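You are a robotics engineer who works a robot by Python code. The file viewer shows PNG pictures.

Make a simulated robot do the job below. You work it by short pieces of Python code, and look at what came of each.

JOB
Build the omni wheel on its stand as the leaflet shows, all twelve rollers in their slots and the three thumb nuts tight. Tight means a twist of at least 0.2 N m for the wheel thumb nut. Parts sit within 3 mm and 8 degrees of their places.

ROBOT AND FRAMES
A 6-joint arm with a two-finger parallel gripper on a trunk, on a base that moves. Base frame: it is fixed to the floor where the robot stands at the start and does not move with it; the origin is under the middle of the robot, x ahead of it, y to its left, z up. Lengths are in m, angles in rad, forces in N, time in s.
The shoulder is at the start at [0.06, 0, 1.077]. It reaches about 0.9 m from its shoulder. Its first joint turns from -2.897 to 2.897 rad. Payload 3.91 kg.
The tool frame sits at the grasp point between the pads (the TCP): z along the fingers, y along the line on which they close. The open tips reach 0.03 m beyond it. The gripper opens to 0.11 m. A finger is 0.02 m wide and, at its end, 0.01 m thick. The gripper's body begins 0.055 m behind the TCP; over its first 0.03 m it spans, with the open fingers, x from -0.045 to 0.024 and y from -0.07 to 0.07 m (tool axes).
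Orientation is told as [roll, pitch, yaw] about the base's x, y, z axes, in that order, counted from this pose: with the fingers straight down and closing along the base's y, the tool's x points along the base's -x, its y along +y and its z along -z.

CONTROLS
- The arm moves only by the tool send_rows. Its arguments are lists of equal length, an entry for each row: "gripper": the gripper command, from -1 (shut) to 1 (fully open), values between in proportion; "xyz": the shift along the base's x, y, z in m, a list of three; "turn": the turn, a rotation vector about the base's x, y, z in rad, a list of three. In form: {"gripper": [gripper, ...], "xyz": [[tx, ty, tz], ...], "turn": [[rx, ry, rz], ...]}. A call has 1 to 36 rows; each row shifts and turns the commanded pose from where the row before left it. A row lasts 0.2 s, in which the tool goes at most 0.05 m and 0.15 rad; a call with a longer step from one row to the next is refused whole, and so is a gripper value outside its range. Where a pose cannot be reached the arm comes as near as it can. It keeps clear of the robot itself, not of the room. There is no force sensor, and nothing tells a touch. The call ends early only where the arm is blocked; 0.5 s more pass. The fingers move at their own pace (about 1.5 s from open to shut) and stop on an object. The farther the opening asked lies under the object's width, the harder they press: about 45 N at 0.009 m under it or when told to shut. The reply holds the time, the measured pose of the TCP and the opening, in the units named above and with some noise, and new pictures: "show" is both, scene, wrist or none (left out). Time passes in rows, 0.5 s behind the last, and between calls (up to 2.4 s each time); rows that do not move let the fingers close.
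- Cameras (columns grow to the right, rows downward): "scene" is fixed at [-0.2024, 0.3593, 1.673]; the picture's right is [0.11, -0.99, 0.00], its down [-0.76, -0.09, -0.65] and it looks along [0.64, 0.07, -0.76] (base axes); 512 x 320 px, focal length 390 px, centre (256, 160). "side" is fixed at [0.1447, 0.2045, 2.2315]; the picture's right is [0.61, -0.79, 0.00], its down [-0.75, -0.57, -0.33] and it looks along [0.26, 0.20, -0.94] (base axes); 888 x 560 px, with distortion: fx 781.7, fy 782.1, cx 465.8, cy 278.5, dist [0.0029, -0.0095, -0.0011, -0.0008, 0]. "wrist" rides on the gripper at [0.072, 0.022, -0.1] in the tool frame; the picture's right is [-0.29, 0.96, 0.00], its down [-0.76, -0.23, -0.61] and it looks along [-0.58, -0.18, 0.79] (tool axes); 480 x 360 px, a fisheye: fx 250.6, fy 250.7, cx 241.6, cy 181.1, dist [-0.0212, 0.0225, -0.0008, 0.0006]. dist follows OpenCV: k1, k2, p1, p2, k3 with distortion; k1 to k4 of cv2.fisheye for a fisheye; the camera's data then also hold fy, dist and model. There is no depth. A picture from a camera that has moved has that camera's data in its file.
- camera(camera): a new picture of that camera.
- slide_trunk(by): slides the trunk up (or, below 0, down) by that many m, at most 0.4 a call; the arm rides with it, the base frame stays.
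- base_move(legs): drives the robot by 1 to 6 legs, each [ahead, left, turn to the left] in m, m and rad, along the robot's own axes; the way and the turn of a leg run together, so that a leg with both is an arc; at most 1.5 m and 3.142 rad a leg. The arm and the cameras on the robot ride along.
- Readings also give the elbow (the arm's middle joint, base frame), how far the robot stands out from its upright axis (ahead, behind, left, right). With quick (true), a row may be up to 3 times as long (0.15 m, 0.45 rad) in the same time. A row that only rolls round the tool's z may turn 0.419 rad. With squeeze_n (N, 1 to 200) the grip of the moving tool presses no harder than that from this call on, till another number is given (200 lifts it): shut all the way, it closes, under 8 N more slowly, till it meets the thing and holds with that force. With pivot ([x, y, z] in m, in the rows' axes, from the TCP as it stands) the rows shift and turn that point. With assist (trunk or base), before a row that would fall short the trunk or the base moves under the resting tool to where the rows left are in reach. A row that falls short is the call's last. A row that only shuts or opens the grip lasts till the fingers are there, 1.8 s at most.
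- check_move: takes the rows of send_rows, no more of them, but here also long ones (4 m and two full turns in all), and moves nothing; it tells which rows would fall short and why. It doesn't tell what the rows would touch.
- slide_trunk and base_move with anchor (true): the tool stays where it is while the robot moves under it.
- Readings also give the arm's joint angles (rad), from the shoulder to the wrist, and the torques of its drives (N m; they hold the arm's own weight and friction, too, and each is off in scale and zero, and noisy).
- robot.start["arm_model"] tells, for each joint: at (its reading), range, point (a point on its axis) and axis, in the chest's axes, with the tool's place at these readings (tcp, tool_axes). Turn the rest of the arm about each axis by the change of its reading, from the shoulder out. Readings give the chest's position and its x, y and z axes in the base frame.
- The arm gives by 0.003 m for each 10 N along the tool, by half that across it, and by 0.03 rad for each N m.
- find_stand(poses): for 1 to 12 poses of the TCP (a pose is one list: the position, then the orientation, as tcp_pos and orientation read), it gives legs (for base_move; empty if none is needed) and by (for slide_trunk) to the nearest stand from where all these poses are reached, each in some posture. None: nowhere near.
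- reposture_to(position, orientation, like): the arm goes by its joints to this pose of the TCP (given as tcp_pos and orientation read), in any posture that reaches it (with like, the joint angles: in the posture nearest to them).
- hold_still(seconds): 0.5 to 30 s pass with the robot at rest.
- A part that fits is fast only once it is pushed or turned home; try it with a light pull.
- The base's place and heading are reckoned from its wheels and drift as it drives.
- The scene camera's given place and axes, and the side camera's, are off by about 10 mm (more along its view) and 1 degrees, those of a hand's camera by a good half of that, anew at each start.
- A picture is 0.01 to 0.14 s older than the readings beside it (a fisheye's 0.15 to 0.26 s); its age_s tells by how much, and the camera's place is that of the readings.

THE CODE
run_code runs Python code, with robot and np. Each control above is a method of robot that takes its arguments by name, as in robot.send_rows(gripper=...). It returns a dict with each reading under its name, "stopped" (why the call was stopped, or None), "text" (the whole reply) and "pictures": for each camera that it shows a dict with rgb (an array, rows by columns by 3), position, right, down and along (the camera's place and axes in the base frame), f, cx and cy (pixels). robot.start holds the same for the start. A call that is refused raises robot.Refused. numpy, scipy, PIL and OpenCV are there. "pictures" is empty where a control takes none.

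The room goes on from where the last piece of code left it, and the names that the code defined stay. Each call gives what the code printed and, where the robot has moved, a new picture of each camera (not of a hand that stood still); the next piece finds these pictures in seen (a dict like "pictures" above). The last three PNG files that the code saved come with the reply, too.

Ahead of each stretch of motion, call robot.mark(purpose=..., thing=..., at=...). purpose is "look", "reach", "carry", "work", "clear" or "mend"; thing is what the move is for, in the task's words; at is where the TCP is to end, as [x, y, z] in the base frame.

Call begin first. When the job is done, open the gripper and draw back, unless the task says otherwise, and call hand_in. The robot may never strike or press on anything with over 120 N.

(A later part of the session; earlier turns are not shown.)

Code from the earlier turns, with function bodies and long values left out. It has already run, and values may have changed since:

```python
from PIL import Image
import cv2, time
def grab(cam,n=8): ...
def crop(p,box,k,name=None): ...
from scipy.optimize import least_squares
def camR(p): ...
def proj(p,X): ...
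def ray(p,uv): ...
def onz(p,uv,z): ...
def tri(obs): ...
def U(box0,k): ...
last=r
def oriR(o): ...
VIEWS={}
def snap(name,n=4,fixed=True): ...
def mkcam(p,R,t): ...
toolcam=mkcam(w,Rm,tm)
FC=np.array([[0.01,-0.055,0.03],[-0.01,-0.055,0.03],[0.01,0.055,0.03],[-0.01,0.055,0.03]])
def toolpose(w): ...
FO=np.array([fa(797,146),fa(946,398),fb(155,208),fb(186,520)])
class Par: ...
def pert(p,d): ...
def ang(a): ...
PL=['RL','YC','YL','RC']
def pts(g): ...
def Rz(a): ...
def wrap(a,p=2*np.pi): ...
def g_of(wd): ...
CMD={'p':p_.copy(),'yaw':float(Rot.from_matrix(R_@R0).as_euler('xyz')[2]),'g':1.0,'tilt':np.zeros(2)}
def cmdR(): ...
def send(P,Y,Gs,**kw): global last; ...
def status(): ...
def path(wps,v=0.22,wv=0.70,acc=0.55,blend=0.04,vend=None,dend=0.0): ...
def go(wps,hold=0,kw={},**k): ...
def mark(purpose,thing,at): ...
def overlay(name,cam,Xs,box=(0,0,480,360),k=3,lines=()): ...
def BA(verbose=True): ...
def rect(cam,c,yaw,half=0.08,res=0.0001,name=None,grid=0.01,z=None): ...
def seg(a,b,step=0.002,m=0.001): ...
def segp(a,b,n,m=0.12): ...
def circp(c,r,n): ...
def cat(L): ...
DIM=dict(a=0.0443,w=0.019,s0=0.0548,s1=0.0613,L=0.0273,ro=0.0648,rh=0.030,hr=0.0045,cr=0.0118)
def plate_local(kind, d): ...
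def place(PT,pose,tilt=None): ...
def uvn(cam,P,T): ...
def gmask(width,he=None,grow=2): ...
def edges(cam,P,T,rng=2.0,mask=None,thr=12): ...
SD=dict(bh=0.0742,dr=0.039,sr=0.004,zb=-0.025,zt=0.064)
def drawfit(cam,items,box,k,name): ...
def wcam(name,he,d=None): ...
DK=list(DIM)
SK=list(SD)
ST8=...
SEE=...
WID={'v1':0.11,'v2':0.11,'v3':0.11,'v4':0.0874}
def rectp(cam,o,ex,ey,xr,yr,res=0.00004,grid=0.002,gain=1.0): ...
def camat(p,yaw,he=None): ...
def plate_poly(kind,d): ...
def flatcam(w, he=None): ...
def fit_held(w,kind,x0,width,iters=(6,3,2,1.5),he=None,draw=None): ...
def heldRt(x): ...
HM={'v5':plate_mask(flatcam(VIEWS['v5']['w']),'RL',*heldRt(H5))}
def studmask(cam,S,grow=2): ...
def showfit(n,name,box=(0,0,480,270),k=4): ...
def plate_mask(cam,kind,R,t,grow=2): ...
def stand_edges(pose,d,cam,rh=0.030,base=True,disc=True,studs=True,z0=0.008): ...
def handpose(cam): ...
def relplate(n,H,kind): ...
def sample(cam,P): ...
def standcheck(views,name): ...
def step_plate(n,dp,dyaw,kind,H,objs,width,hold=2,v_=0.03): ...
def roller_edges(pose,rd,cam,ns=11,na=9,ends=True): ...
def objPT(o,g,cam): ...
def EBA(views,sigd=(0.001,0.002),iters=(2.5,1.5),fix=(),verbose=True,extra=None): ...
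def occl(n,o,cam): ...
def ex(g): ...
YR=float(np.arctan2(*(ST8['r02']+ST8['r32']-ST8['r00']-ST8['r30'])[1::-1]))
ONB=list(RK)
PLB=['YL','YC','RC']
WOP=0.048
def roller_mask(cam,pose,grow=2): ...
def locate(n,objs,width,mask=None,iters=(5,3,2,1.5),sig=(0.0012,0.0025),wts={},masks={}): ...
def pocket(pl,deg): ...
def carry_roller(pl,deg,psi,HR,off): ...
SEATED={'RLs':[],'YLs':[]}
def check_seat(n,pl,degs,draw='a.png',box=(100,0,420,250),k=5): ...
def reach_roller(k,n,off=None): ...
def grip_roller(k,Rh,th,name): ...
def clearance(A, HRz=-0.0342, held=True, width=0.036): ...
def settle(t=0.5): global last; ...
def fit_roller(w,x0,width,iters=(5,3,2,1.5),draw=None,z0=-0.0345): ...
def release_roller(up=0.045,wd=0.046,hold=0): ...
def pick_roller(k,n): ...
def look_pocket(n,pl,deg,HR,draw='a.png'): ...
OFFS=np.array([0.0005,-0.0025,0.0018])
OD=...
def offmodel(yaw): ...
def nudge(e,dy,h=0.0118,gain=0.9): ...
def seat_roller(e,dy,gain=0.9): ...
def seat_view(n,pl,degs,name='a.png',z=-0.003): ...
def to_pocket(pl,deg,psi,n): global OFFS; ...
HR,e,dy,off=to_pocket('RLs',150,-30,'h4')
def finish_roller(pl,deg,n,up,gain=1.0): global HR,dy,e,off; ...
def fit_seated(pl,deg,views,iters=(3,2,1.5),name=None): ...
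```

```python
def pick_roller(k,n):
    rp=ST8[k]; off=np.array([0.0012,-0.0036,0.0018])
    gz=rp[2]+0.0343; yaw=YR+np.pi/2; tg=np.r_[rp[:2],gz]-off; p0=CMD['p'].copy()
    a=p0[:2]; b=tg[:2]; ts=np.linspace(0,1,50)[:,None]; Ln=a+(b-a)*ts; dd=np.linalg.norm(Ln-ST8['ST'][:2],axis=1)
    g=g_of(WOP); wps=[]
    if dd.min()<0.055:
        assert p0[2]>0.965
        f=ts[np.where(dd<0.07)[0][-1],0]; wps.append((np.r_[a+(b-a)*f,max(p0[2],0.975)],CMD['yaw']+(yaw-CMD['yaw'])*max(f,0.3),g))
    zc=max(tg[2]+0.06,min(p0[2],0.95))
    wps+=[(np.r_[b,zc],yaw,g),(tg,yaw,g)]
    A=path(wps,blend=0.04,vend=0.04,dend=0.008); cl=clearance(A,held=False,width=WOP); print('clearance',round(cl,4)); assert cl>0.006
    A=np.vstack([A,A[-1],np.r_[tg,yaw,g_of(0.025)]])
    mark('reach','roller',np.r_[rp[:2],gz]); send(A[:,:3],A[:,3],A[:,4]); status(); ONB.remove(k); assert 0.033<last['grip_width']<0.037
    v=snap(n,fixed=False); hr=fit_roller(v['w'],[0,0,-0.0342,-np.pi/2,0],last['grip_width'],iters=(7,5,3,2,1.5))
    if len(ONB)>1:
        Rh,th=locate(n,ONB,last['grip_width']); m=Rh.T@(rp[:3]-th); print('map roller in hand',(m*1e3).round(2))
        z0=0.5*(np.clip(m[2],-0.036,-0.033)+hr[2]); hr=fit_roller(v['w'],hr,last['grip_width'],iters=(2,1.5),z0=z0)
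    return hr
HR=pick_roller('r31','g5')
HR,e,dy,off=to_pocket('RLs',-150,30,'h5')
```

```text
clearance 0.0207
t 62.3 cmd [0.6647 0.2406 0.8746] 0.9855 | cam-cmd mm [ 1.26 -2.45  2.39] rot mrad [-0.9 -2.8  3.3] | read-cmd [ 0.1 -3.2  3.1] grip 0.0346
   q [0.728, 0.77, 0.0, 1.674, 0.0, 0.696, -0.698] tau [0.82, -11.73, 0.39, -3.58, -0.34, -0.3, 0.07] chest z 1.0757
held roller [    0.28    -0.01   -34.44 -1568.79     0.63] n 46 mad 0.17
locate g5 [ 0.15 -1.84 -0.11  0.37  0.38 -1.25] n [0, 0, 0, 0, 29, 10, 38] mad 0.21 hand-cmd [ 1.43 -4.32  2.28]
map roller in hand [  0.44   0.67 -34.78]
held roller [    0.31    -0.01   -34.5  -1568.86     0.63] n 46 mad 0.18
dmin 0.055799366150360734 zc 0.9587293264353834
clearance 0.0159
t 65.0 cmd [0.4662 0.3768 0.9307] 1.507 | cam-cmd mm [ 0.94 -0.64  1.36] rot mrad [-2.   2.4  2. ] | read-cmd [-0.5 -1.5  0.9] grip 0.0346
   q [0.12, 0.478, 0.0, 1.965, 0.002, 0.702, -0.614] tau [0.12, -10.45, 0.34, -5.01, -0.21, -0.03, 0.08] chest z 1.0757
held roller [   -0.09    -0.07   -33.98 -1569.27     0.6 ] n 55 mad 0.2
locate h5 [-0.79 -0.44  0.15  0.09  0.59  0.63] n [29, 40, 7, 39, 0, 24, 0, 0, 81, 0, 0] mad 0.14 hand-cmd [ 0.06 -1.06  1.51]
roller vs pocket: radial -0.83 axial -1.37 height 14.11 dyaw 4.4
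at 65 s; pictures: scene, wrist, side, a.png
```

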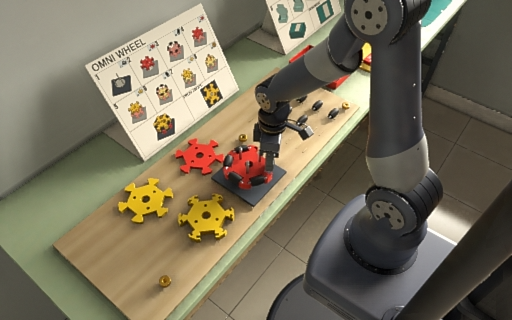

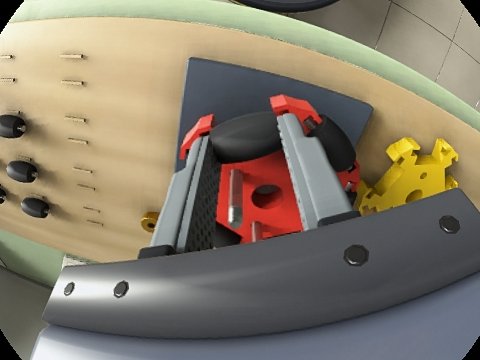

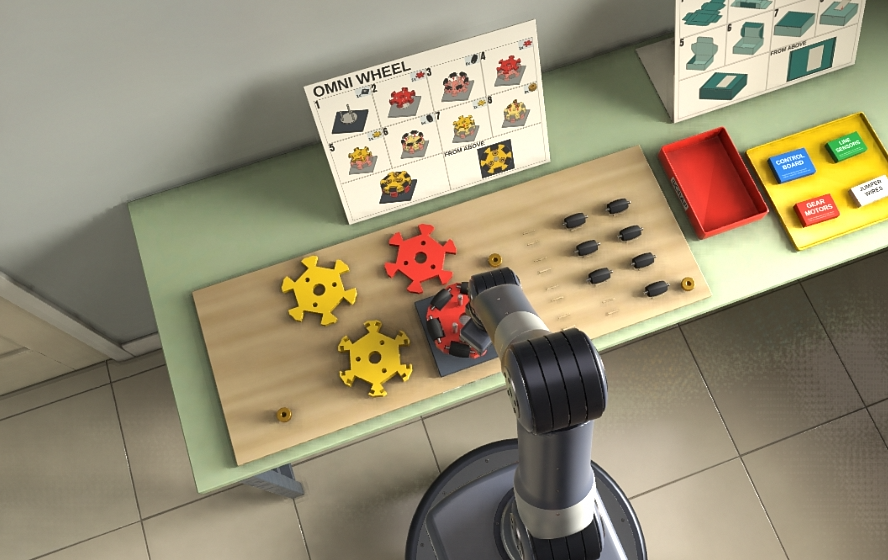

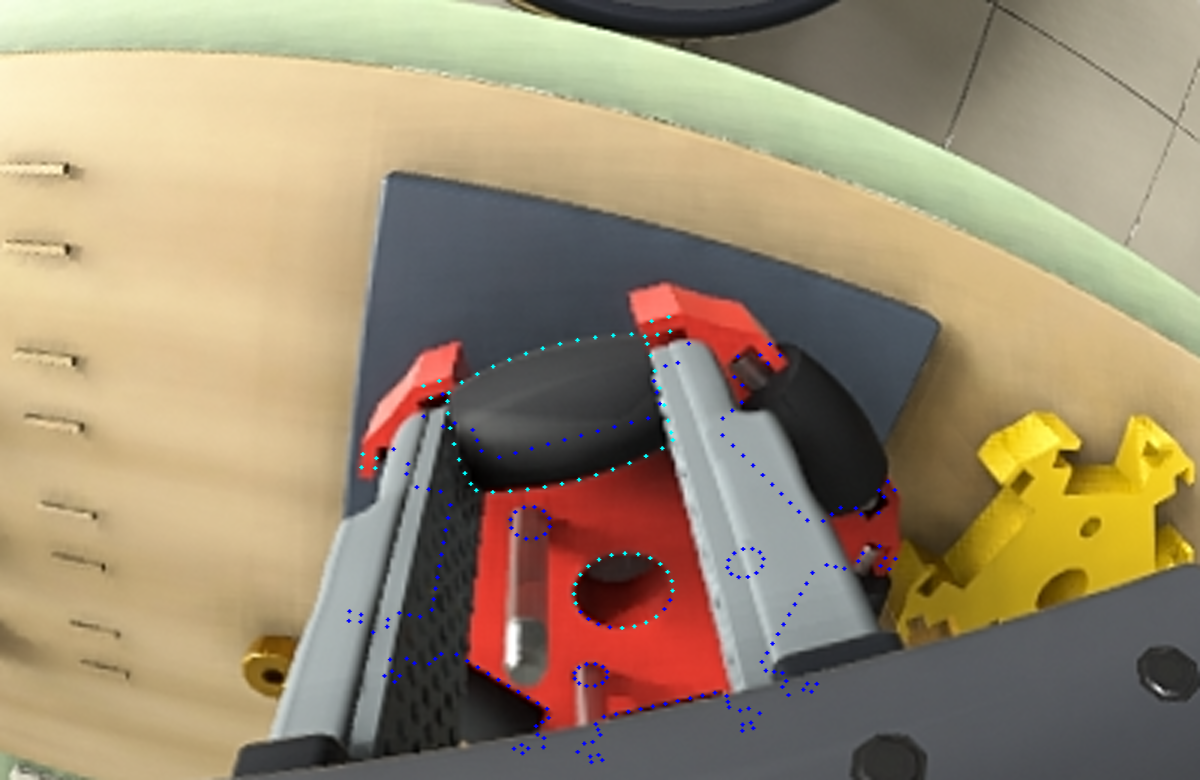

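```python
finish_roller('RLs',-150,'h5',0.04)
HR=pick_roller('r21','g6')
HR,e,dy,off=to_pocket('RLs',-90,-90,'h6')
```

```text
t 65.9 cmd [0.4674 0.376  0.9284] 1.5035 | cam-cmd mm [ 0.56 -0.33  2.21] rot mrad [-2.4  3.9  6.2] | read-cmd [ 0.4 -2.   0.9] grip 0.0346
   q [0.127, 0.485, 0.0, 1.965, 0.002, 0.695, -0.621] tau [-0.27, -9.8, 0.32, -4.6, -0.14, -0.04, 0.1] chest z 1.0757
held roller [   -0.03     0.12   -34.09 -1569.37     1.1 ] n 52 mad 0.22
locate h5b [ 0.68 -0.87 -0.69  0.1  -1.08 -0.74] n [20, 40, 5, 40, 0, 25, 0, 0, 72, 0, 0] mad 0.15 hand-cmd [ 1.38 -1.21  1.55]
roller vs pocket: radial -0.03 axial 1.10 height 11.79 dyaw 3.6
t 66.8 cmd [0.4664 0.376  0.9284] 1.5006 | cam-cmd mm [-0.29 -2.49  0.88] rot mrad [-2.2  1.8 -0.2] | read-cmd [ 0.7 -2.9  2. ] grip 0.0346
   q [0.127, 0.482, 0.0, 1.969, 0.002, 0.695, -0.613] tau [0.07, -10.1, -0.13, -4.36, -0.22, -0.1, 0.13] chest z 1.0757
held roller [   -0.01     0.19   -34.12 -1569.45     1.55] n 55 mad 0.28
locate h5c [1.56 0.09 0.64 0.85 0.16 0.35] n [21, 40, 10, 40, 0, 25, 0, 0, 73, 0, 0] mad 0.15 hand-cmd [ 1.24 -2.32  1.56]
roller vs pocket: radial 1.07 axial 0.03 height 11.79 dyaw -4.6
t 67.9 cmd [0.4665 0.3771 0.9136] 1.5043 | cam-cmd mm [-0.8  -1.71  3.66] rot mrad [ 0.1  0.8 -2.7] | read-cmd [-0.7 -3.3  1.9] grip 0.0346
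   q [0.124, 0.518, 0.0, 1.977, 0.0, 0.646, -0.609] tau [0.62, -10.21, 0.3, -3.8, -0.23, 0.05, 0.09] chest z 1.0757
short by about 1.2 mm dtau [ 0.55 -0.11  0.43  0.56 -0.01  0.15 -0.04]
t 69.3 cmd [0.4665 0.3771 0.9536] 1.5043 | cam-cmd mm [-1.66 -1.03  0.88] rot mrad [ 0.  -0.3 -3.2] | read-cmd [-1.7 -2.   1.4] grip 0.0455
   q [0.119, 0.417, 0.0, 1.955, 0.0, 0.77, -0.604] tau [-0.47, -8.72, 0.13, -5.31, -0.17, -0.09, 0.15] chest z 1.0757
locate ch5 [ 0.92 -1.08 -4.01 -0.77 -0.41  0.55] n [34, 40, 18, 40, 0, 40, 0, 0, 110, 0, 3] mad 0.17 hand-cmd [-0.74 -2.16 -3.17]
clearance 0.0189
t 72.1 cmd [0.698  0.2905 0.8746] 0.9855 | cam-cmd mm [ 0.6  -2.77  2.11] rot mrad [1.5 1.1 3.5] | read-cmd [-0.9 -3.4  2.9] grip 0.0346
   q [0.646, 0.85, 0.0, 1.497, 0.003, 0.792, -0.621] tau [0.14, -14.16, 0.34, -4.73, -0.16, -0.12, 0.01] chest z 1.0763
held roller [    0.8      0.29   -34.48 -1571.21    -0.46] n 54 mad 0.18
locate g6 [ 0.51 -1.63  0.39  0.82 -0.73 -1.15] n [0, 0, 29, 10, 39, 39] mad 0.25 hand-cmd [ 1.22 -4.38  2.57]
map roller in hand [  0.58   0.39 -35.07]
held roller [    0.87     0.29   -34.62 -1571.3     -0.45] n 54 mad 0.2
dmin 0.059271785248076574 zc 0.9589161241155703
clearance 0.0159
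t 75.8 cmd [0.5204 0.4003 0.9309] -0.5874 | cam-cmd mm [ 1.6  -1.23  0.29] rot mrad [ 1.7  1.9 -0.3] | read-cmd [-0.2 -2.2 -0.7] grip 0.0346
   q [0.197, 0.579, 0.0, 1.791, 0.007, 0.771, 1.403] tau [-0.12, -12.08, 0.04, -5.73, -0.19, -0.03, 0.02] chest z 1.0763
held roller [    0.87    -0.1    -34.38 -1571.26    -0.92] n 52 mad 0.2
locate h6 [-0.91  1.03  0.26  1.11  0.29 -2.12] n [51, 0, 0, 0, 0, 0, 0, 0, 0, 25] mad 0.36 hand-cmd [ 0.56 -0.19  0.49]
roller vs pocket: radial 2.30 axial 0.48 height 13.01 dyaw -2.9
at 76 s; pictures: scene, wrist, side, b.png, a.png
```

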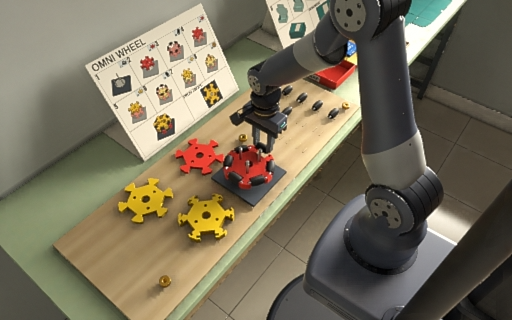

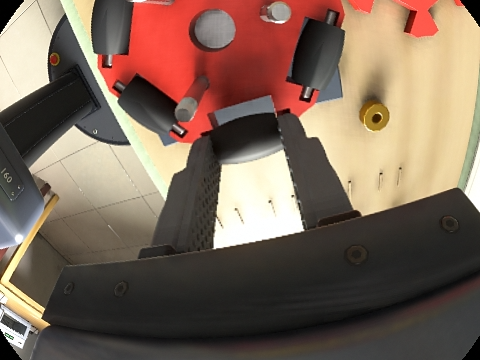

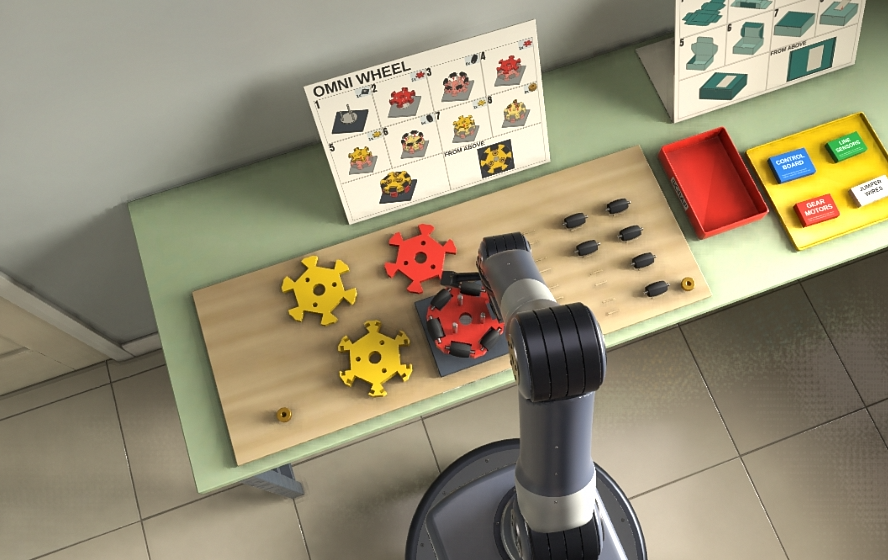

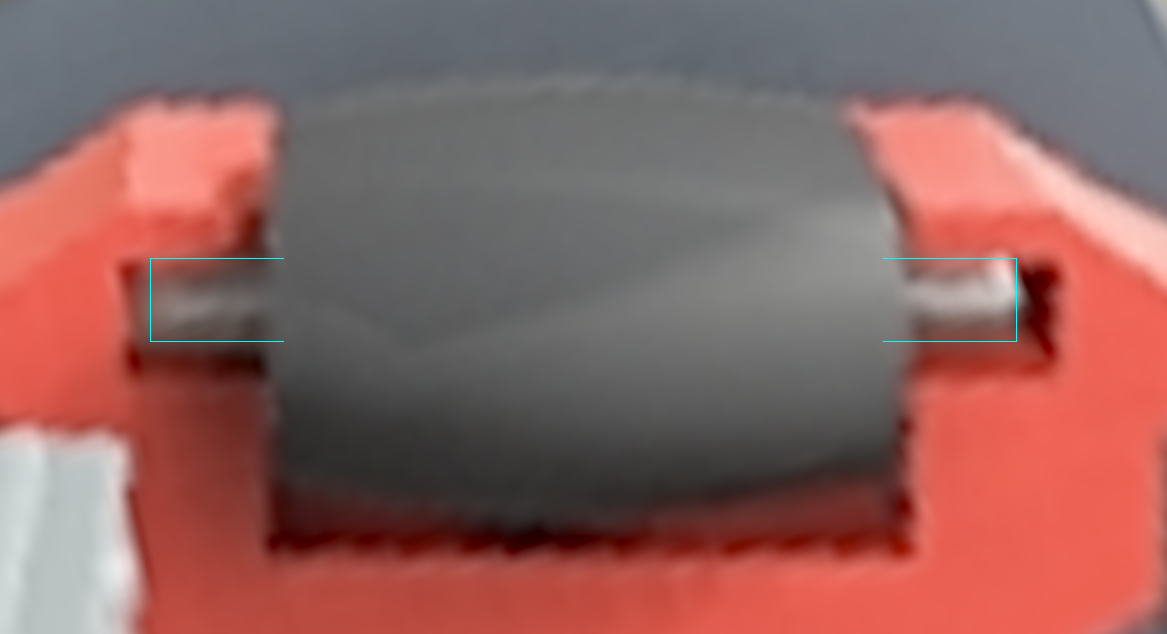

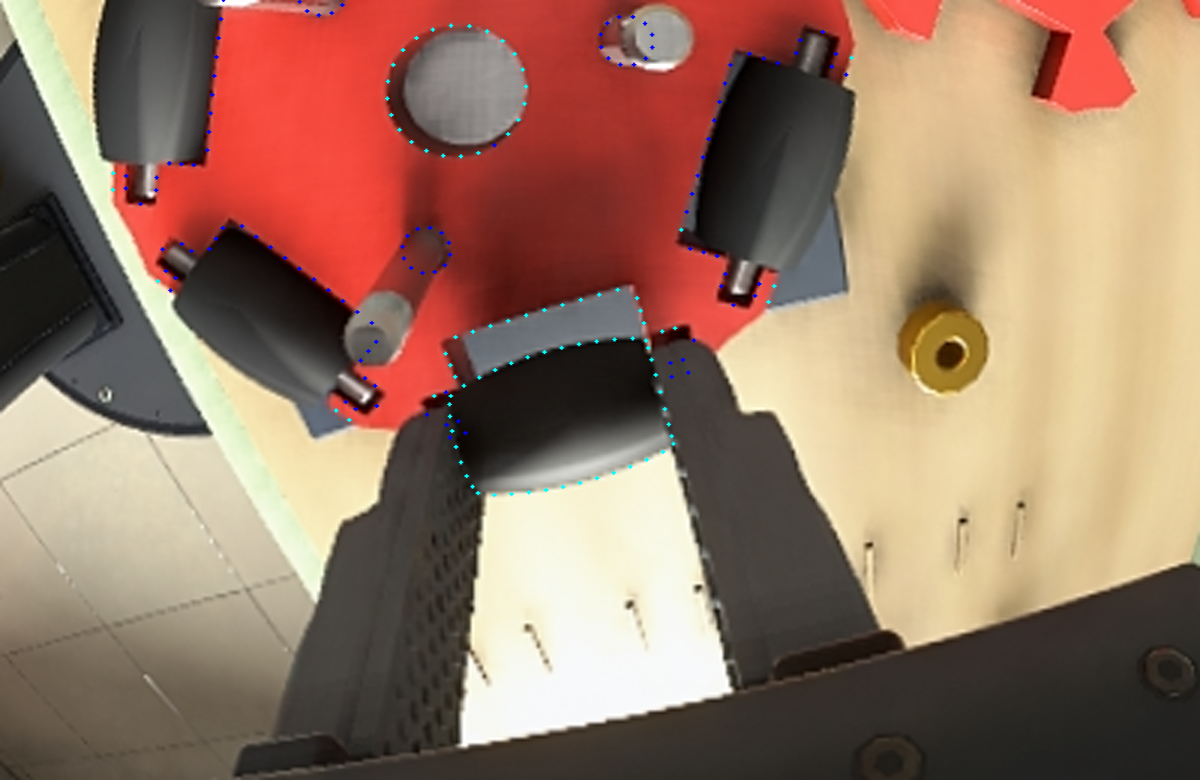

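```python
def finish_roller(pl,deg,n,up,gain=1.0):
    global HR,e,dy,off
    c,phi=pocket(pl,deg)
    for i in range(2):
        if abs(e@ang(phi+np.pi/2))<(0.0012 if i==0 else 0.0012) and abs(e@ang(phi))<0.0028: break
        nudge(e,dy,gain=0.75); HR,e,dy,off=look_pocket(n+'bc'[i],pl,deg,HR,draw=None)
    assert abs(e@ang(phi+np.pi/2))<0.0013 and abs(e@ang(phi))<0.0028
    lag=seat_roller(e,dy,gain)
    assert lag<0.003
    release_roller(up); SEATED[pl].append(deg)
    check_seat('c'+n,pl,[],draw=None); seat_view('c'+n,pl,[deg],'b.png')
finish_roller('RLs',-90,'h6',0.05,gain=0.9)
crop(VIEWS['ch6']['w'],(60,0,440,240),4,'a.png');
print(OD); print(offmodel(0),offmodel.x)
```

```text
t 77.0 cmd [0.5185 0.4011 0.9149] -0.5851 | cam-cmd mm [-0.27 -3.27  1.12] rot mrad [ 1.4  1.9 -3.1] | read-cmd [-0.8 -3.3  1.9] grip 0.0346
   q [0.192, 0.609, 0.0, 1.808, 0.005, 0.724, 1.408] tau [-0.68, -12.49, 0.16, -4.33, -0.16, 0.06, 0.08] chest z 1.0763
short by about 1.0 mm dtau [-0.56 -0.41  0.12  1.4   0.03  0.09  0.06]
t 78.6 cmd [0.5185 0.4011 0.9649] -0.5851 | cam-cmd mm [ 0.35 -4.71  1.91] rot mrad [-1.6  1.6 -1.7] | read-cmd [-0.5 -3.9  3.1] grip 0.0456
   q [0.194, 0.494, 0.0, 1.775, 0.003, 0.873, 1.408] tau [-0.17, -11.56, 0.27, -6.05, -0.21, -0.02, 0.11] chest z 1.0763
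locate ch6 [-0.5   2.42  1.35  2.35 -1.21 -2.28] n [36, 0, 0, 0, 0, 0, 0, 0, 0, 25] mad 0.25 hand-cmd [-0.16 -2.18  3.2 ]
[(0.4598, [-1.34, -2.08, 1.19]), (0.456, [-1.41, -1.73, 1.5]), (1.507, [2.35, -3.05, 2.08]), (1.507, [1.68, -2.98, 2.44]), (2.5542, [2.14, -0.21, 2.34]), (0.9835, [0.59, -2.32, 3.0]), (0.9835, [0.1, -2.12, 3.0]), (0.9835, [-0.5, -1.63, 3.0]), (2.5556, [2.74, -0.54, 2.05]), (0.4597898044595492, [np.float64(-1.0371756294617063), np.float64(-0.5857163228366602), np.float64(0.9383833970840749)]), (1.5069873556561468, [np.float64(0.05748068869204648), np.float64(-1.055052655380806), np.float64(1.5065184799543108)]), (-0.5874077467370485, [np.float64(0.564762922322104), np.float64(-0.1898895483302132), np.float64(0.4865435446649302)])]
[-0.001  -0.0007  0.002 ] [ 0.7764 -0.2851 -1.8151 -0.4549]
at 79 s; pictures: scene, wrist, side, b.png, a.png
```

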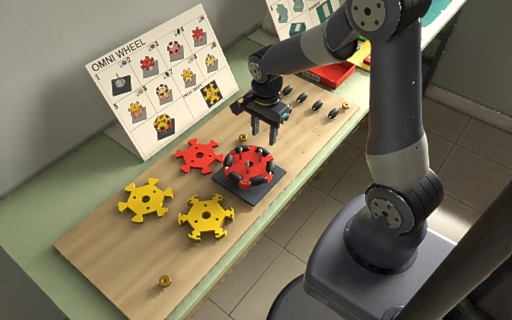

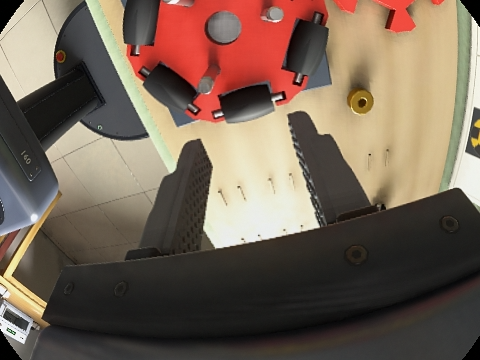

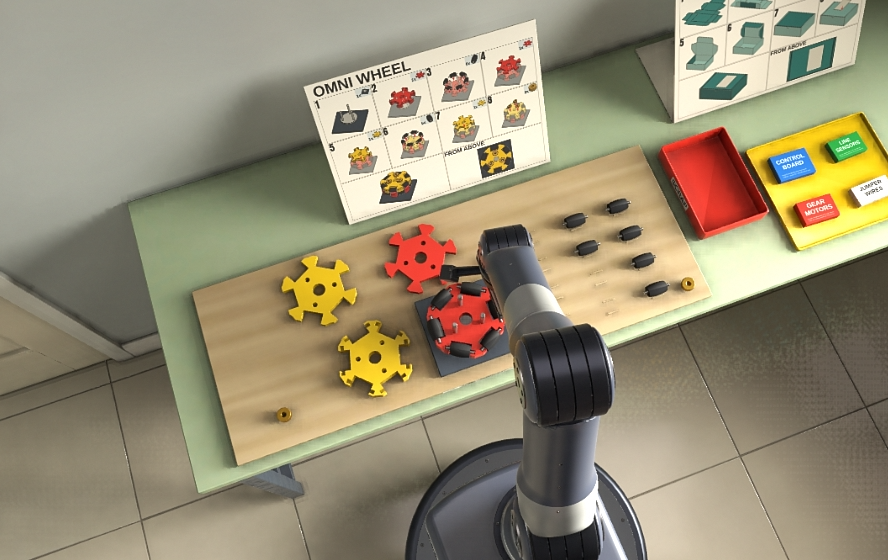

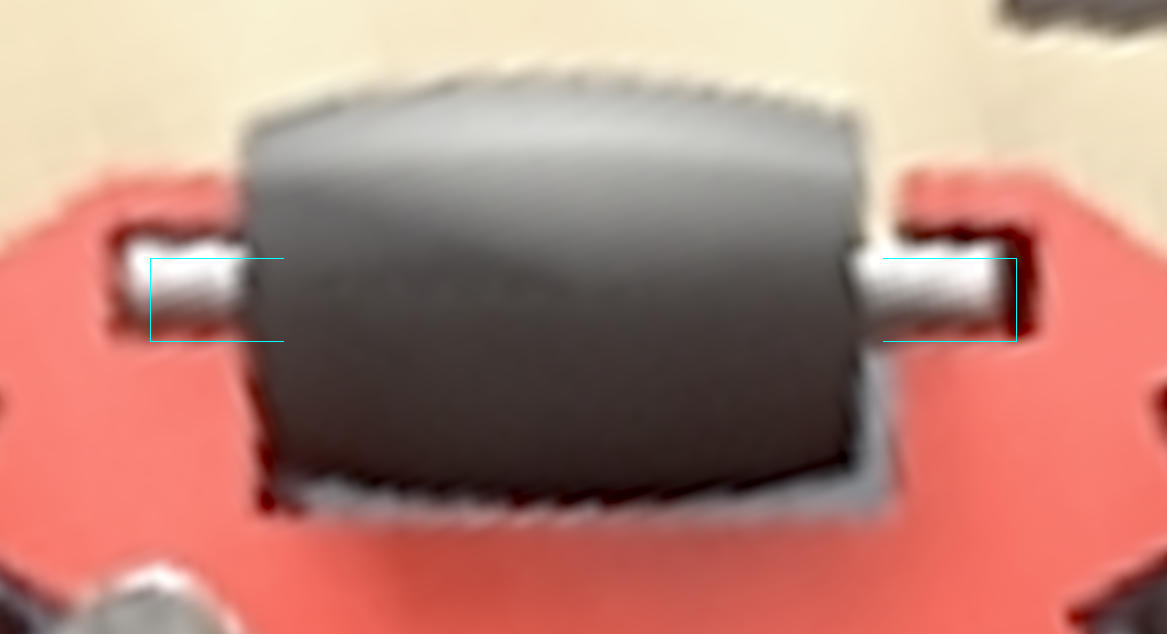

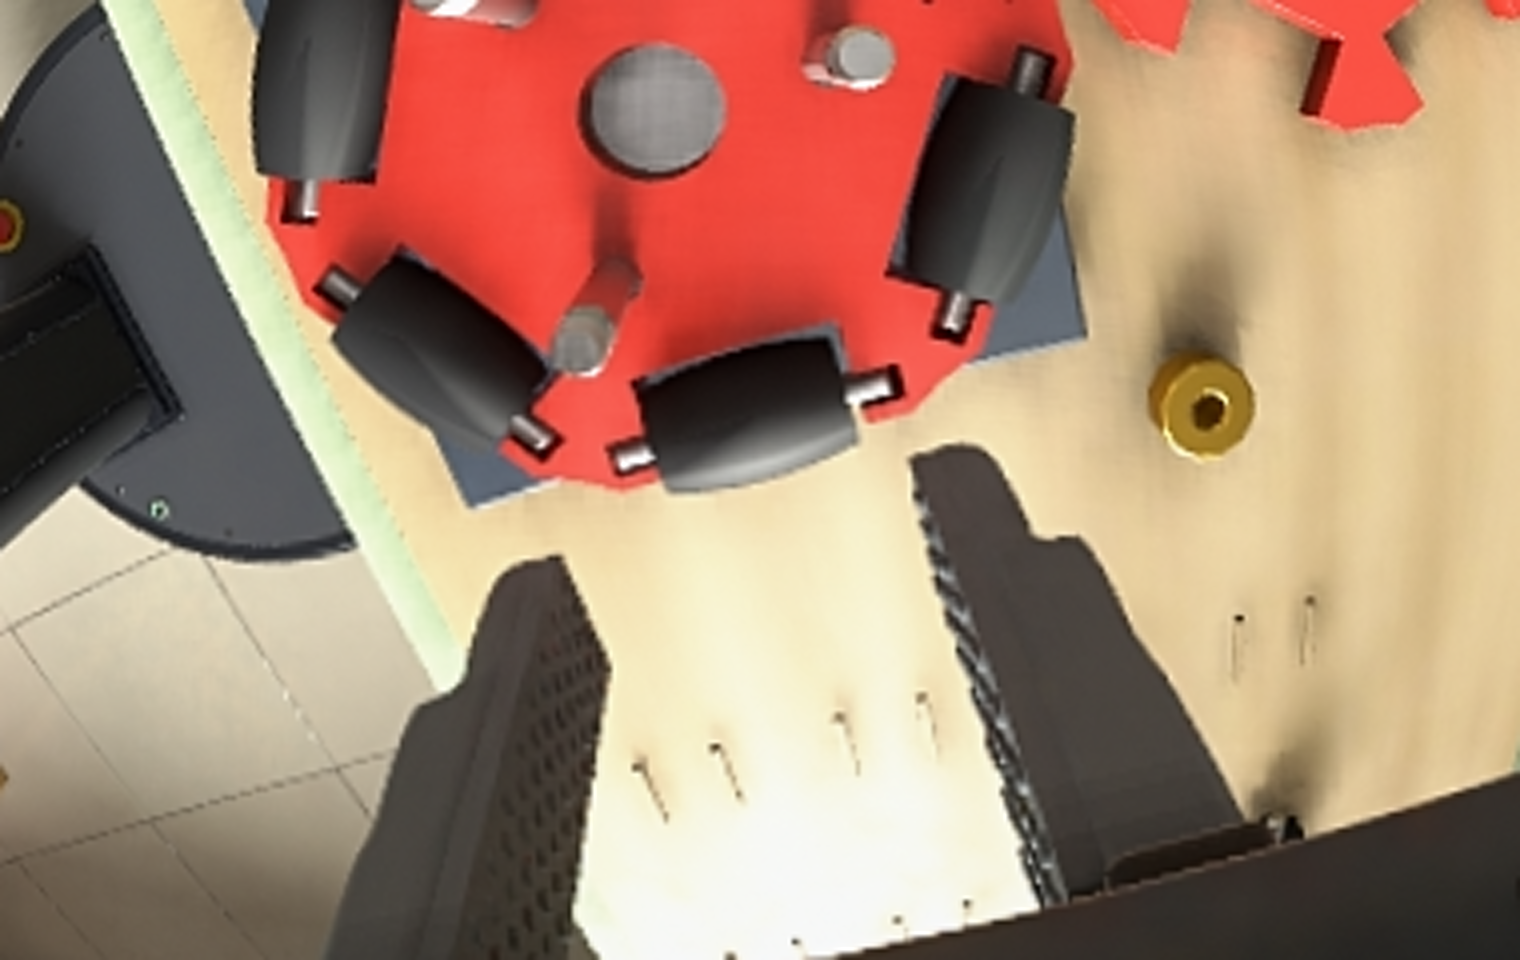

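```python
def reach_plate(k,yaw,depth,n,thing,zc=0.978,off=np.array([0.0,-0.0025,0.0015]),others=()):
    pp=ST8[k]; gz=pp[2]+0.03-depth; pre=np.r_[pp[:2],gz+0.022]-off; p0=CMD['p'].copy(); g=g_of(0.104)
    mark('reach',thing,np.r_[pp[:2],gz])
    a=p0[:2]; b=pre[:2]
    wps=[(np.r_[a+(b-a)*0.3,zc],CMD['yaw']+0.35*(yaw-CMD['yaw']),0.5*(g+CMD['g'])),(np.r_[a+(b-a)*0.7,zc],CMD['yaw']+0.8*(yaw-CMD['yaw']),g),(np.r_[b,pre[2]+0.045],yaw,g),(pre,yaw,g)]
    A=path(wps,blend=0.03,vend=0.05,dend=0.008)
    cl=min(clearance(A,held=False,width=wd) for wd in(0.046,0.075,0.104)); print('clearance',round(cl,4)); assert cl>0.005
    go(wps,blend=0.03,vend=0.05,dend=0.008,hold=2)
    v=snap(n,fixed=False); Rh,th=locate(n,[k]+list(others),last['grip_width'])
    print('plate in hand',(Rh.T@(pp[:3]-th)*1e3).round(2),'dyaw',wrap(np.arctan2(Rh[1,0],Rh[0,0])-yaw)*1e3)
    return Rh,th,np.r_[pp[:2],gz]
Rh,th,tg=reach_plate('RC',float(ST8['RC'][3]),0.0055,'p7','red cover plate',others=['YC','YL'])
showfit('p7','a.png')
```

```text
clearance 0.0137
t 81.3 cmd [0.5281 0.5828 0.8846] 0.4912 | cam-cmd mm [-0.38 -2.71  1.74] rot mrad [-5.9 -4.6 -1.2] | read-cmd [-1.  -1.8  0.9] grip 0.1043
   q [-0.028, 0.96, 0.0, 1.229, -0.005, 0.956, 0.559] tau [0.03, -19.05, 0.11, -6.09, -0.17, -0.17, 0.15] chest z 1.0768
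locate p7 [ 0.86  0.58 -0.45  0.19 -1.89  1.84] n [204, 9, 0] mad 0.36 hand-cmd [ 0.62 -2.    1.42]
plate in hand [ -0.92   0.23 -46.41] dyaw 0.66591575253927
at 81 s; pictures: scene, wrist, side, a.png
```

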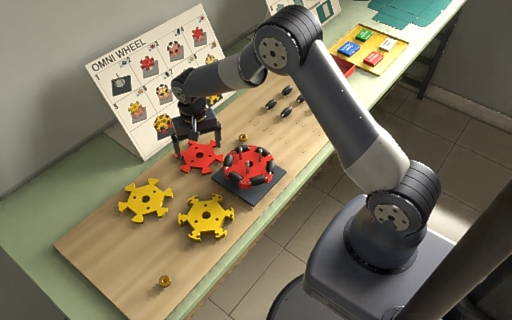

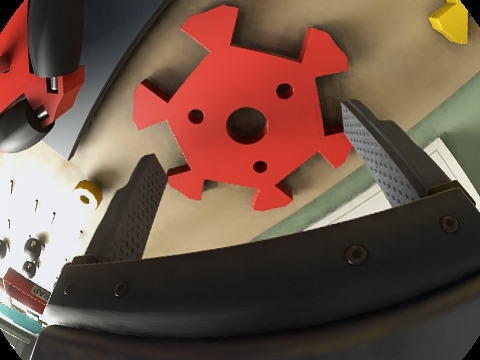

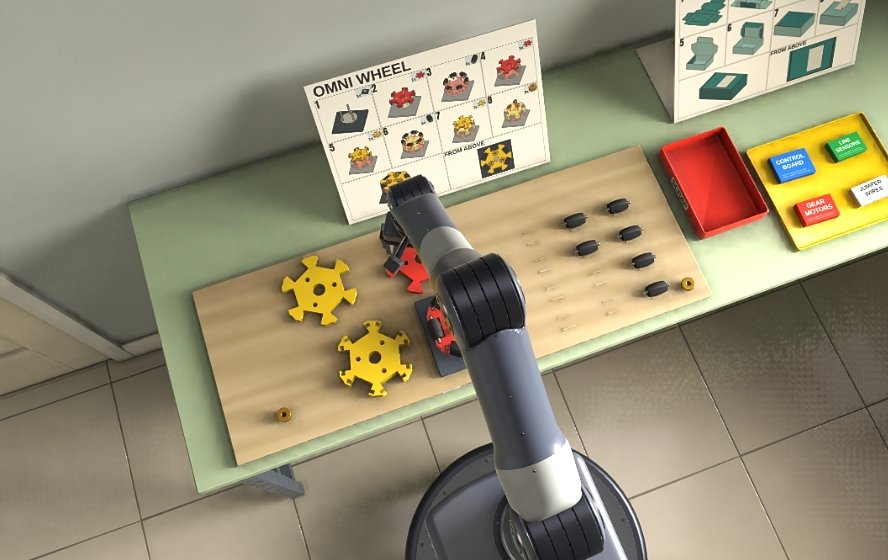

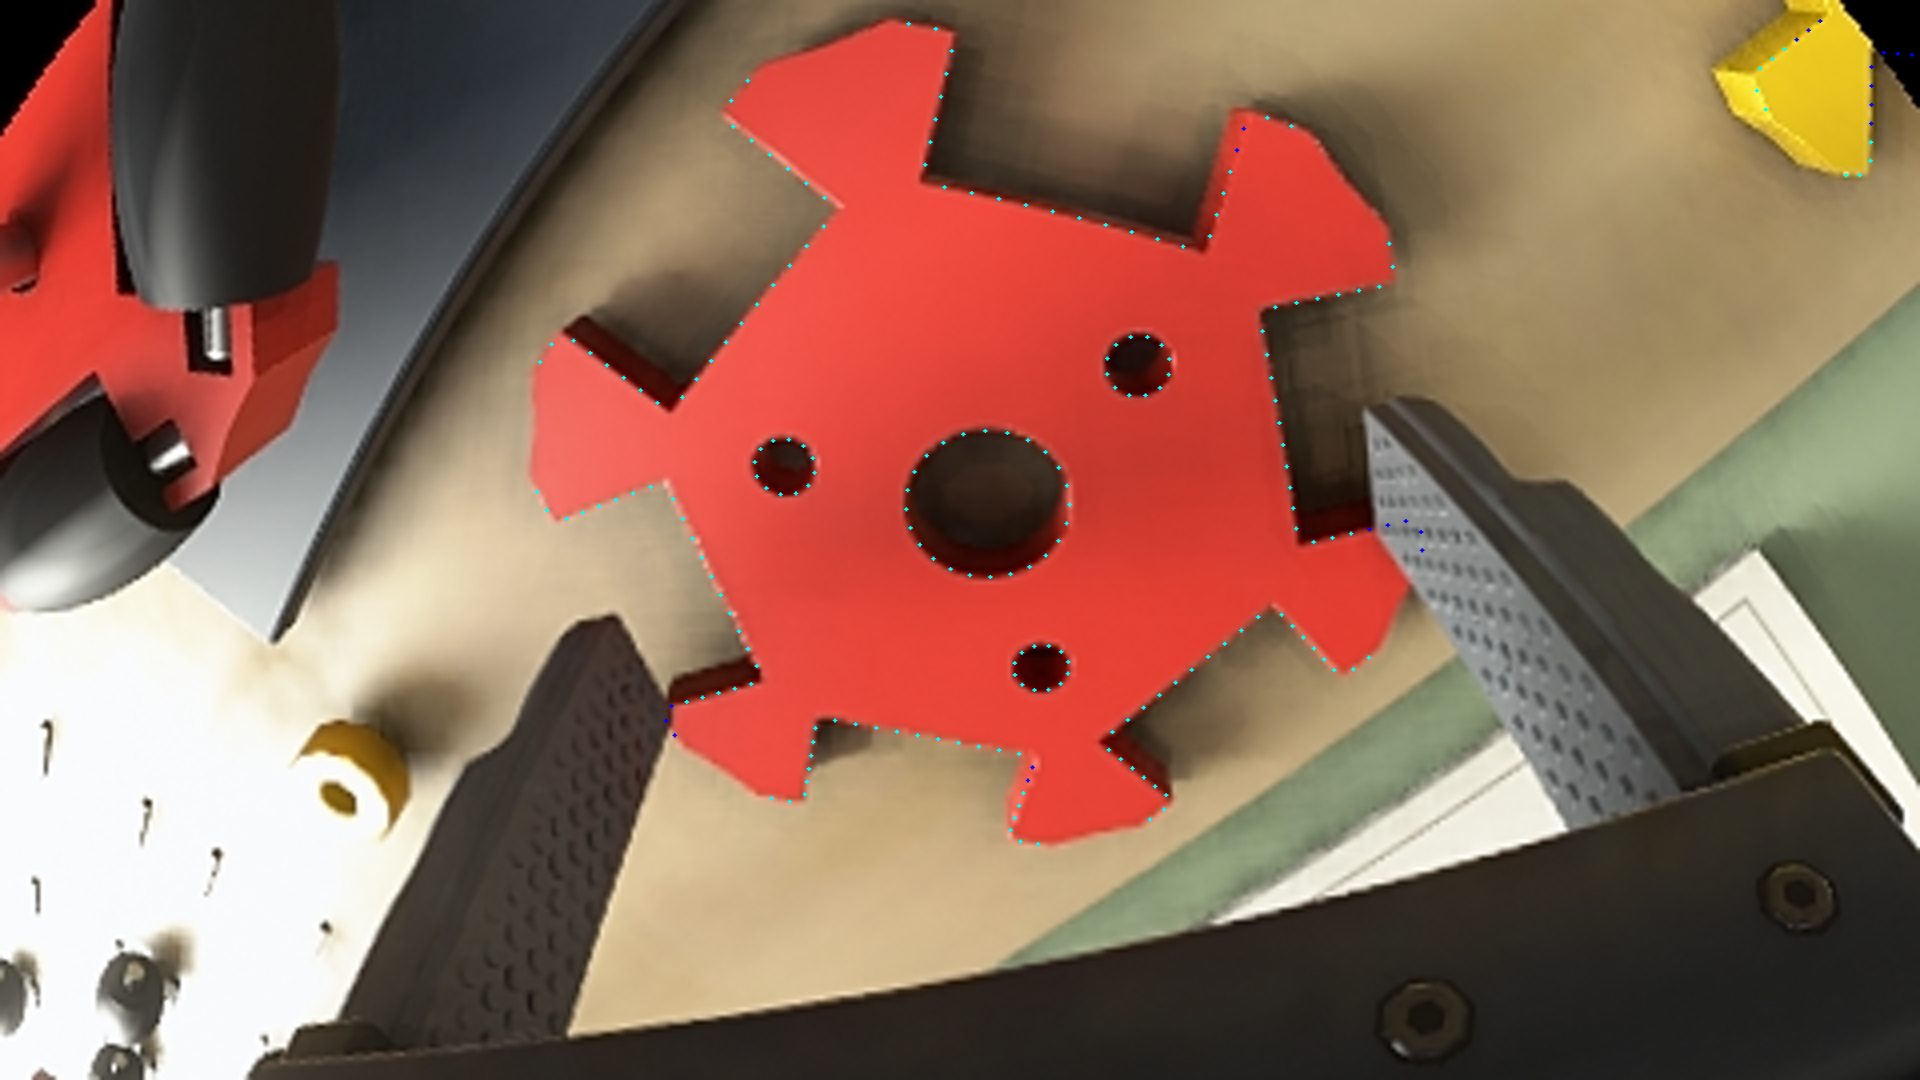

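```python
def grip_plate(k,Rh,th,tg,n):
    p=CMD['p']+(tg-th); y=CMD['yaw']
    A=path([(p,y,CMD['g'])],v=0.07); A=np.vstack([A,A[-1],np.r_[p,y,g_of(0.076)]])
    send(A[:,:3],A[:,3],A[:,4]); status(); PLB.remove(k); assert 0.085<last['grip_width']<0.09
    v=snap(n,fixed=False); return fit_held(v['w'],k,[0,0,ST8[k][2]-tg[2],wrap(ST8[k][3]-y),0,0],last['grip_width'])
H=grip_plate('RC',Rh,th,tg,'g7')
ST8['SP']=np.r_[ST8['ST'][:2],0.9302,0.983,0.0032]
_objPT2=objPT
def objPT(o,g,cam):
    if o=='SP':
        s=g['SP']; return cat([circp(s[:3]+0.03*ang(s[3]+k*2*np.pi/3),s[4],20) for k in range(3)])
    return _objPT2(o,g,cam)
SV=['v11','v13','h1','c1','h2','h2e','h3','h3b','ch3','h4','ch4','h5','h5c','h6','ch6']
def sp_view(views,name):
    ims=[]
    for n in views:
        cam=wcam(n,ST8['he'],ST8['d'+n]); s=ST8['SP']; col=[]
        for k in range(3):
            im=rectp(cam,s[:3]+0.03*ang(s[3]+k*2*np.pi/3),[1,0,0],[0,1,0],(-0.006,0.006),(-0.006,0.006),res=0.0001,grid=None).copy()
            cv2.circle(im,(60*16-8,60*16-8),int(s[4]/0.0001*16),(0,255,255),1,cv2.LINE_AA,4); col.append(im[:120,:120])
        ims.append(np.vstack(col))
    Image.fromarray(np.hstack(ims)).save(name)
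sp_view(SV,'a.png')
```

```text
t 82.8 cmd [0.5275 0.5823 0.8627] 0.4912 | cam-cmd mm [ 3.02 -1.37 -0.65] rot mrad [ 2.8 -1.5 -0.2] | read-cmd [ 1.4 -2.   0.3] grip 0.087
   q [-0.024, 0.998, 0.0, 1.234, 0.0, 0.904, 0.552] tau [0.19, -18.56, 0.08, -5.78, -0.03, -0.06, 0.06] chest z 1.0768
held [ -1.39  -0.2  -23.76  -0.24  -0.07   4.98] n 184 mad 0.45
at 83 s; pictures: scene, wrist, side, a.png
```

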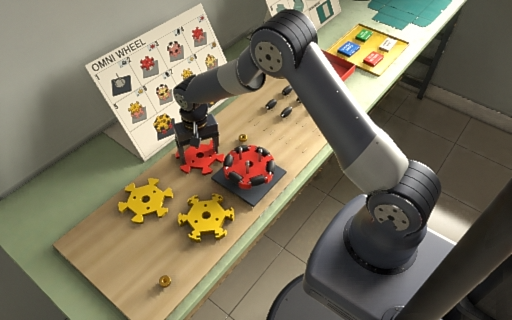

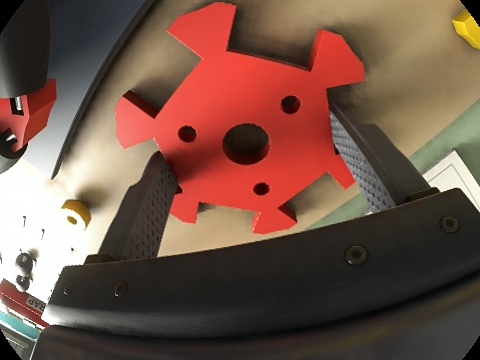

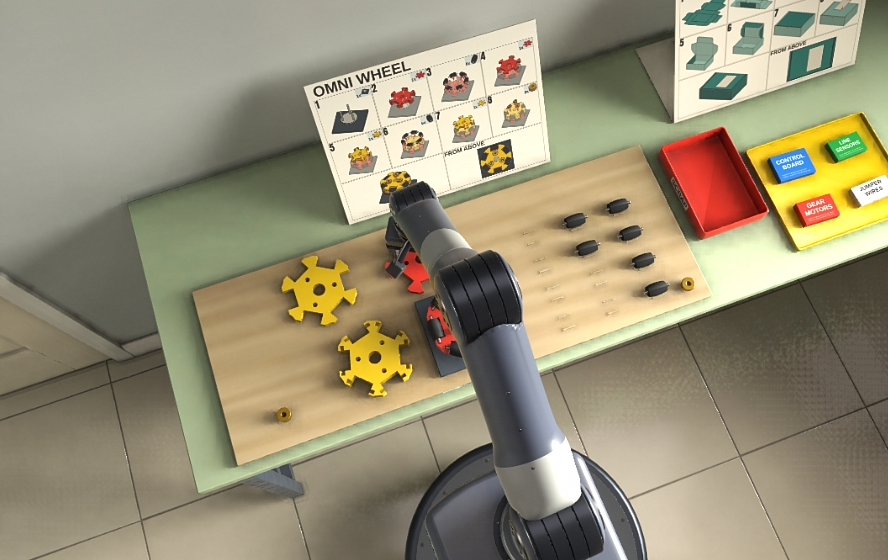

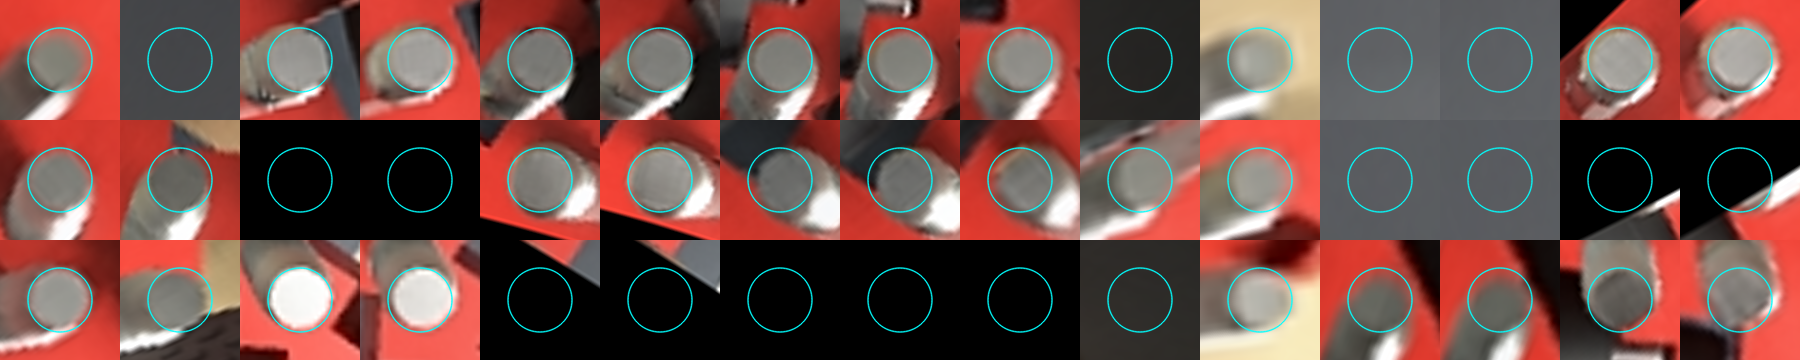

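```python
ST8['dimC']=ST8['dim'].copy()
def dims(kind,g=None):
    g=ST8 if g is None else g
    return dict(zip(DK,g['dimC' if kind[1]=='C' else 'dim']))
def objPT(o,g,cam):
    if o=='SP':
        s=g['SP']; return cat([circp(s[:3]+0.03*ang(s[3]+k*2*np.pi/3),s[4],20) for k in range(3)])
    if o[0]=='r': return roller_edges(g[o],g['rd'],cam)
    if o[0]=='N': return nut_edges(g[o],g['nd'],cam)
    if o=='ST': return stand_edges(g['ST'],dict(zip(SK,g['sd'])),cam,0.03)
    return place(plate_local(o[:2],dims(o,g)),g[o][:4],g[o][4:] if len(g[o])>4 else None)
ST8['nd']=np.array([0.0125,0.012,0.004])
def EBA(views,sigd=(0.0012,0.002),iters=(2.5,1.5),fix=(),verbose=True,extra=None):
    for rng in iters:
        pr=Par(); need=['he','dim','dimC','sd','fin','bias','rd','nd']+['d'+n for n in views]+sorted({o for n in views for o in SEE[n]})
        for k in need:
            if k not in fix: pr.add(k,ST8[k])
        meas=[]
        for n in views:
            cam=wcam(n,ST8['he'],ST8['d'+n]); mk=gmask(WID[n],ST8['he'])
            for o in SEE[n]:
                m2=mk|occl(n,o,cam)
                P,T=objPT(o,ST8,cam); e,nn,ok=edges(cam,P,T,rng,m2)
                if ok.sum()>5: meas.append((n,o,e[ok],nn[ok],ok))
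        g0={k:ST8[k].copy() for k in need}; D0=np.array([DIM[k] for k in DK]); DS=np.where(np.array(DK)=='rh',0.00005,0.001)
        def r_prior(g):
            out=[g['he']/[.006,.006,.015,.01,.01,.01],(g['dim']-D0)/DS,(g['dimC']-D0)/DS,(g['sd']-[SD[k] for k in SK])/0.002,(g['fin']-[0.0094,0.03])/[0.0005,0.0005],g['bias']/0.3,(g['rd']-[0.012,0.009,0.0175])/0.002,(g['nd']-g0['nd'])/0.002]
            for n in views: out.append(g['d'+n]/([.01,.01,.002,.003,.003,.02] if n=='v1' else [.004]*3+[.003]*3 if n[0]=='c' else [sigd[0]]*3+[sigd[1]]*3))
            for o in sorted({o for n in views for o in SEE[n]}): out.append((g[o]-g0[o])/0.02)
            F=FC.copy(); F[:,0]=np.sign(FC[:,0])*g['fin'][0]; F[:,2]=g['fin'][1]
            out.append((proj(pert(toolcam,g['he']),F)-FO).ravel()/0.3)
            if extra: out.append(extra(g))
            return np.concatenate(out)
        def r_meas(m,g):
            n,o,e,nn,ok=m; c=wcam(n,g['he'],g['d'+n]); return ((proj(c,objPT(o,g,c)[0][ok])-e)*nn).sum(1)+(g['bias'][0] if o[:2] in PL else 0)
        def sg(o): return 0.3 if o[:2] in PL else (0.4 if o[0] in 'rN' else 0.7)
        N=len(pr.x0)
        def jac(f,keys):
            r0=f(ST8); J=np.zeros((len(r0),N))
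            for k in keys:
                if k not in pr.sl: continue
                for i in range(len(ST8[k])):
                    g=dict(ST8); g[k]=ST8[k].copy(); g[k][i]+=1e-6; J[:,pr.sl[k].start+i]=(f(g)-r0)/1e-6
            return r0,J
        rp,Jp=jac(r_prior,need); RJ=[]
        for m in meas:
            o=m[1]; r0,J=jac(lambda g:r_meas(m,g),['he','d'+m[0],o]+(['rd'] if o[0]=='r' else ['sd'] if o=='ST' else ['dimC' if o[1]=='C' else 'dim','bias'] if o[:2] in PL else ['nd'] if o[0]=='N' else [])); RJ.append((r0/sg(o),J/sg(o)))
        r=np.concatenate([a for a,b in RJ]); J=np.vstack([b for a,b in RJ]); dx=np.zeros(N)
        for it in range(12):
            wt=1/(1+(r+J@dx)**2); A=Jp.T@Jp+J.T@(J*wt[:,None]); dx=-np.linalg.solve(A,Jp.T@rp+J.T@(wt*r))
        for k,vv in pr.get(dx).items(): ST8[k]=ST8[k]+vv
    if verbose:
        sd=pr.get(np.sqrt(np.diag(np.linalg.inv(A)))); print('mad',1.48*np.median(np.abs(r+J@dx)))
        for k in sd:
            if k[0]=='d' and k[:3]!='dim' or (k[0]=='r' and k!='rd'): continue
            print(k,(ST8[k]*1e3).round(2),(sd[k]*1e3).round(2))
Z0=np.zeros((360,480),np.uint8)
def occl(n,o,cam):
    m=HM.get(n,Z0)
    if o=='SP': return Z0 if n[0]!='h' else roller_mask(flatcam(VIEWS[n]['w']),np.array([0,0,-0.0345,-np.pi/2]))*0
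    if o in('RLs','YLs','RCs','YCs'): return studmask(cam,ST8['ST'])|(m if n[0]!='v' else Z0)
    if n[0] in 'hcs': return m|plate_mask(cam,'RL',Rz(ST8['RLs'][3]),ST8['RLs'][:3],5)
    return m
for n in SV:
    if 'SP' not in SEE[n]: SEE[n]=SEE[n]+['SP']
VL=['v1','v2','v3','v4','v5','v6','v7','v9','p1','p7']+SV
ST8['SP'][4]=0.003
t=time.time(); EBA(VL,iters=(2,1.5,1.2),extra=ex); print(time.time()-t)
sp_view(SV,'a.png')
def fit_held(w,kind,x0,width,iters=(6,3,2,1.5),draw=None,mask=None):
    c=flatcam(w); x=np.array(x0,float); PT=plate_local(kind,dims(kind)); mk=gmask(width,ST8['he'],1)
    if mask is not None: mk=mk|mask
    for rng in iters:
        P,T=place(PT,x[:4],x[4:]); e,n,ok=edges(c,P,T,rng,mk)
        def res(x): return np.r_[(((proj(c,place(PT,x[:4],x[4:])[0])-e)*n).sum(1)[ok]+ST8['bias'][0])/0.3,x[4:]/0.05]
        sol=least_squares(res,x,loss='cauchy',x_scale=0.001); x=sol.x
    if draw: drawfit(c,[(proj(c,place(PT,x[:4],x[4:])[0]),ok)],(0,0,480,270),4,draw)
    print('held',(x*1e3).round(2),'n',ok.sum(),'mad',(1.48*np.median(np.abs(sol.fun))*0.3).round(2))
    return x
H=fit_held(VIEWS['g7']['w'],'RC',H,0.087,draw='b.png')
```

```text
mad 0.4675660006262652
he [-2.27  0.76 18.13  9.11  6.01 -5.17] [0.14 0.32 0.45 0.48 0.87 0.99]
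dim [43.99 19.03 54.47 61.49 27.51 64.41 29.99  4.51 11.94] [0.03 0.02 0.04 0.04 0.03 0.05 0.02 0.02 0.01]
dimC [43.8  19.11 54.8  61.3  27.3  64.11 29.98  4.53 11.98] [0.04 0.02 1.   1.   1.   0.05 0.03 0.02 0.03]
sd [ 74.62  39.31   3.88 -26.05  64.  ] [0.09 0.06 0.04 0.21 2.  ]
fin [ 9.41 29.99] [0.09 0.5 ]
bias [120.08] [10.96]
rd [12.29 10.01 18.05] [0.02 0.03 0.05]
nd [12.5 12.   4. ] [2. 2. 2.]
RC [527.58 580.04 839.84 490.63] [0.32 0.32 0.61 1.28]
RL [197.77 710.81 847.73 983.76] [0.43 0.46 0.61 1.35]
RL4 [197.75 711.01 847.82 983.27] [0.47 0.47 0.63 1.45]
RLs [470.69 432.54 884.09 984.46] [0.29 0.29 0.6  1.27]
SP [470.47 432.21 929.92 983.6    3.02] [0.29 0.29 0.6  1.48 0.02]
ST [470.18 432.34 866.52 980.3 ] [0.3  0.29 0.62 1.51]
YC [ 363.58  693.41  839.76 1508.92] [0.39 0.35 0.61 1.34]
YL [323.5  527.3  847.86 219.68] [0.3  0.33 0.61 1.26]
8.340744495391846
held [ -1.71  -0.15 -23.15   0.14   0.75   5.41] n 184 mad 0.26
at 83 s; pictures: a.png, b.png
```

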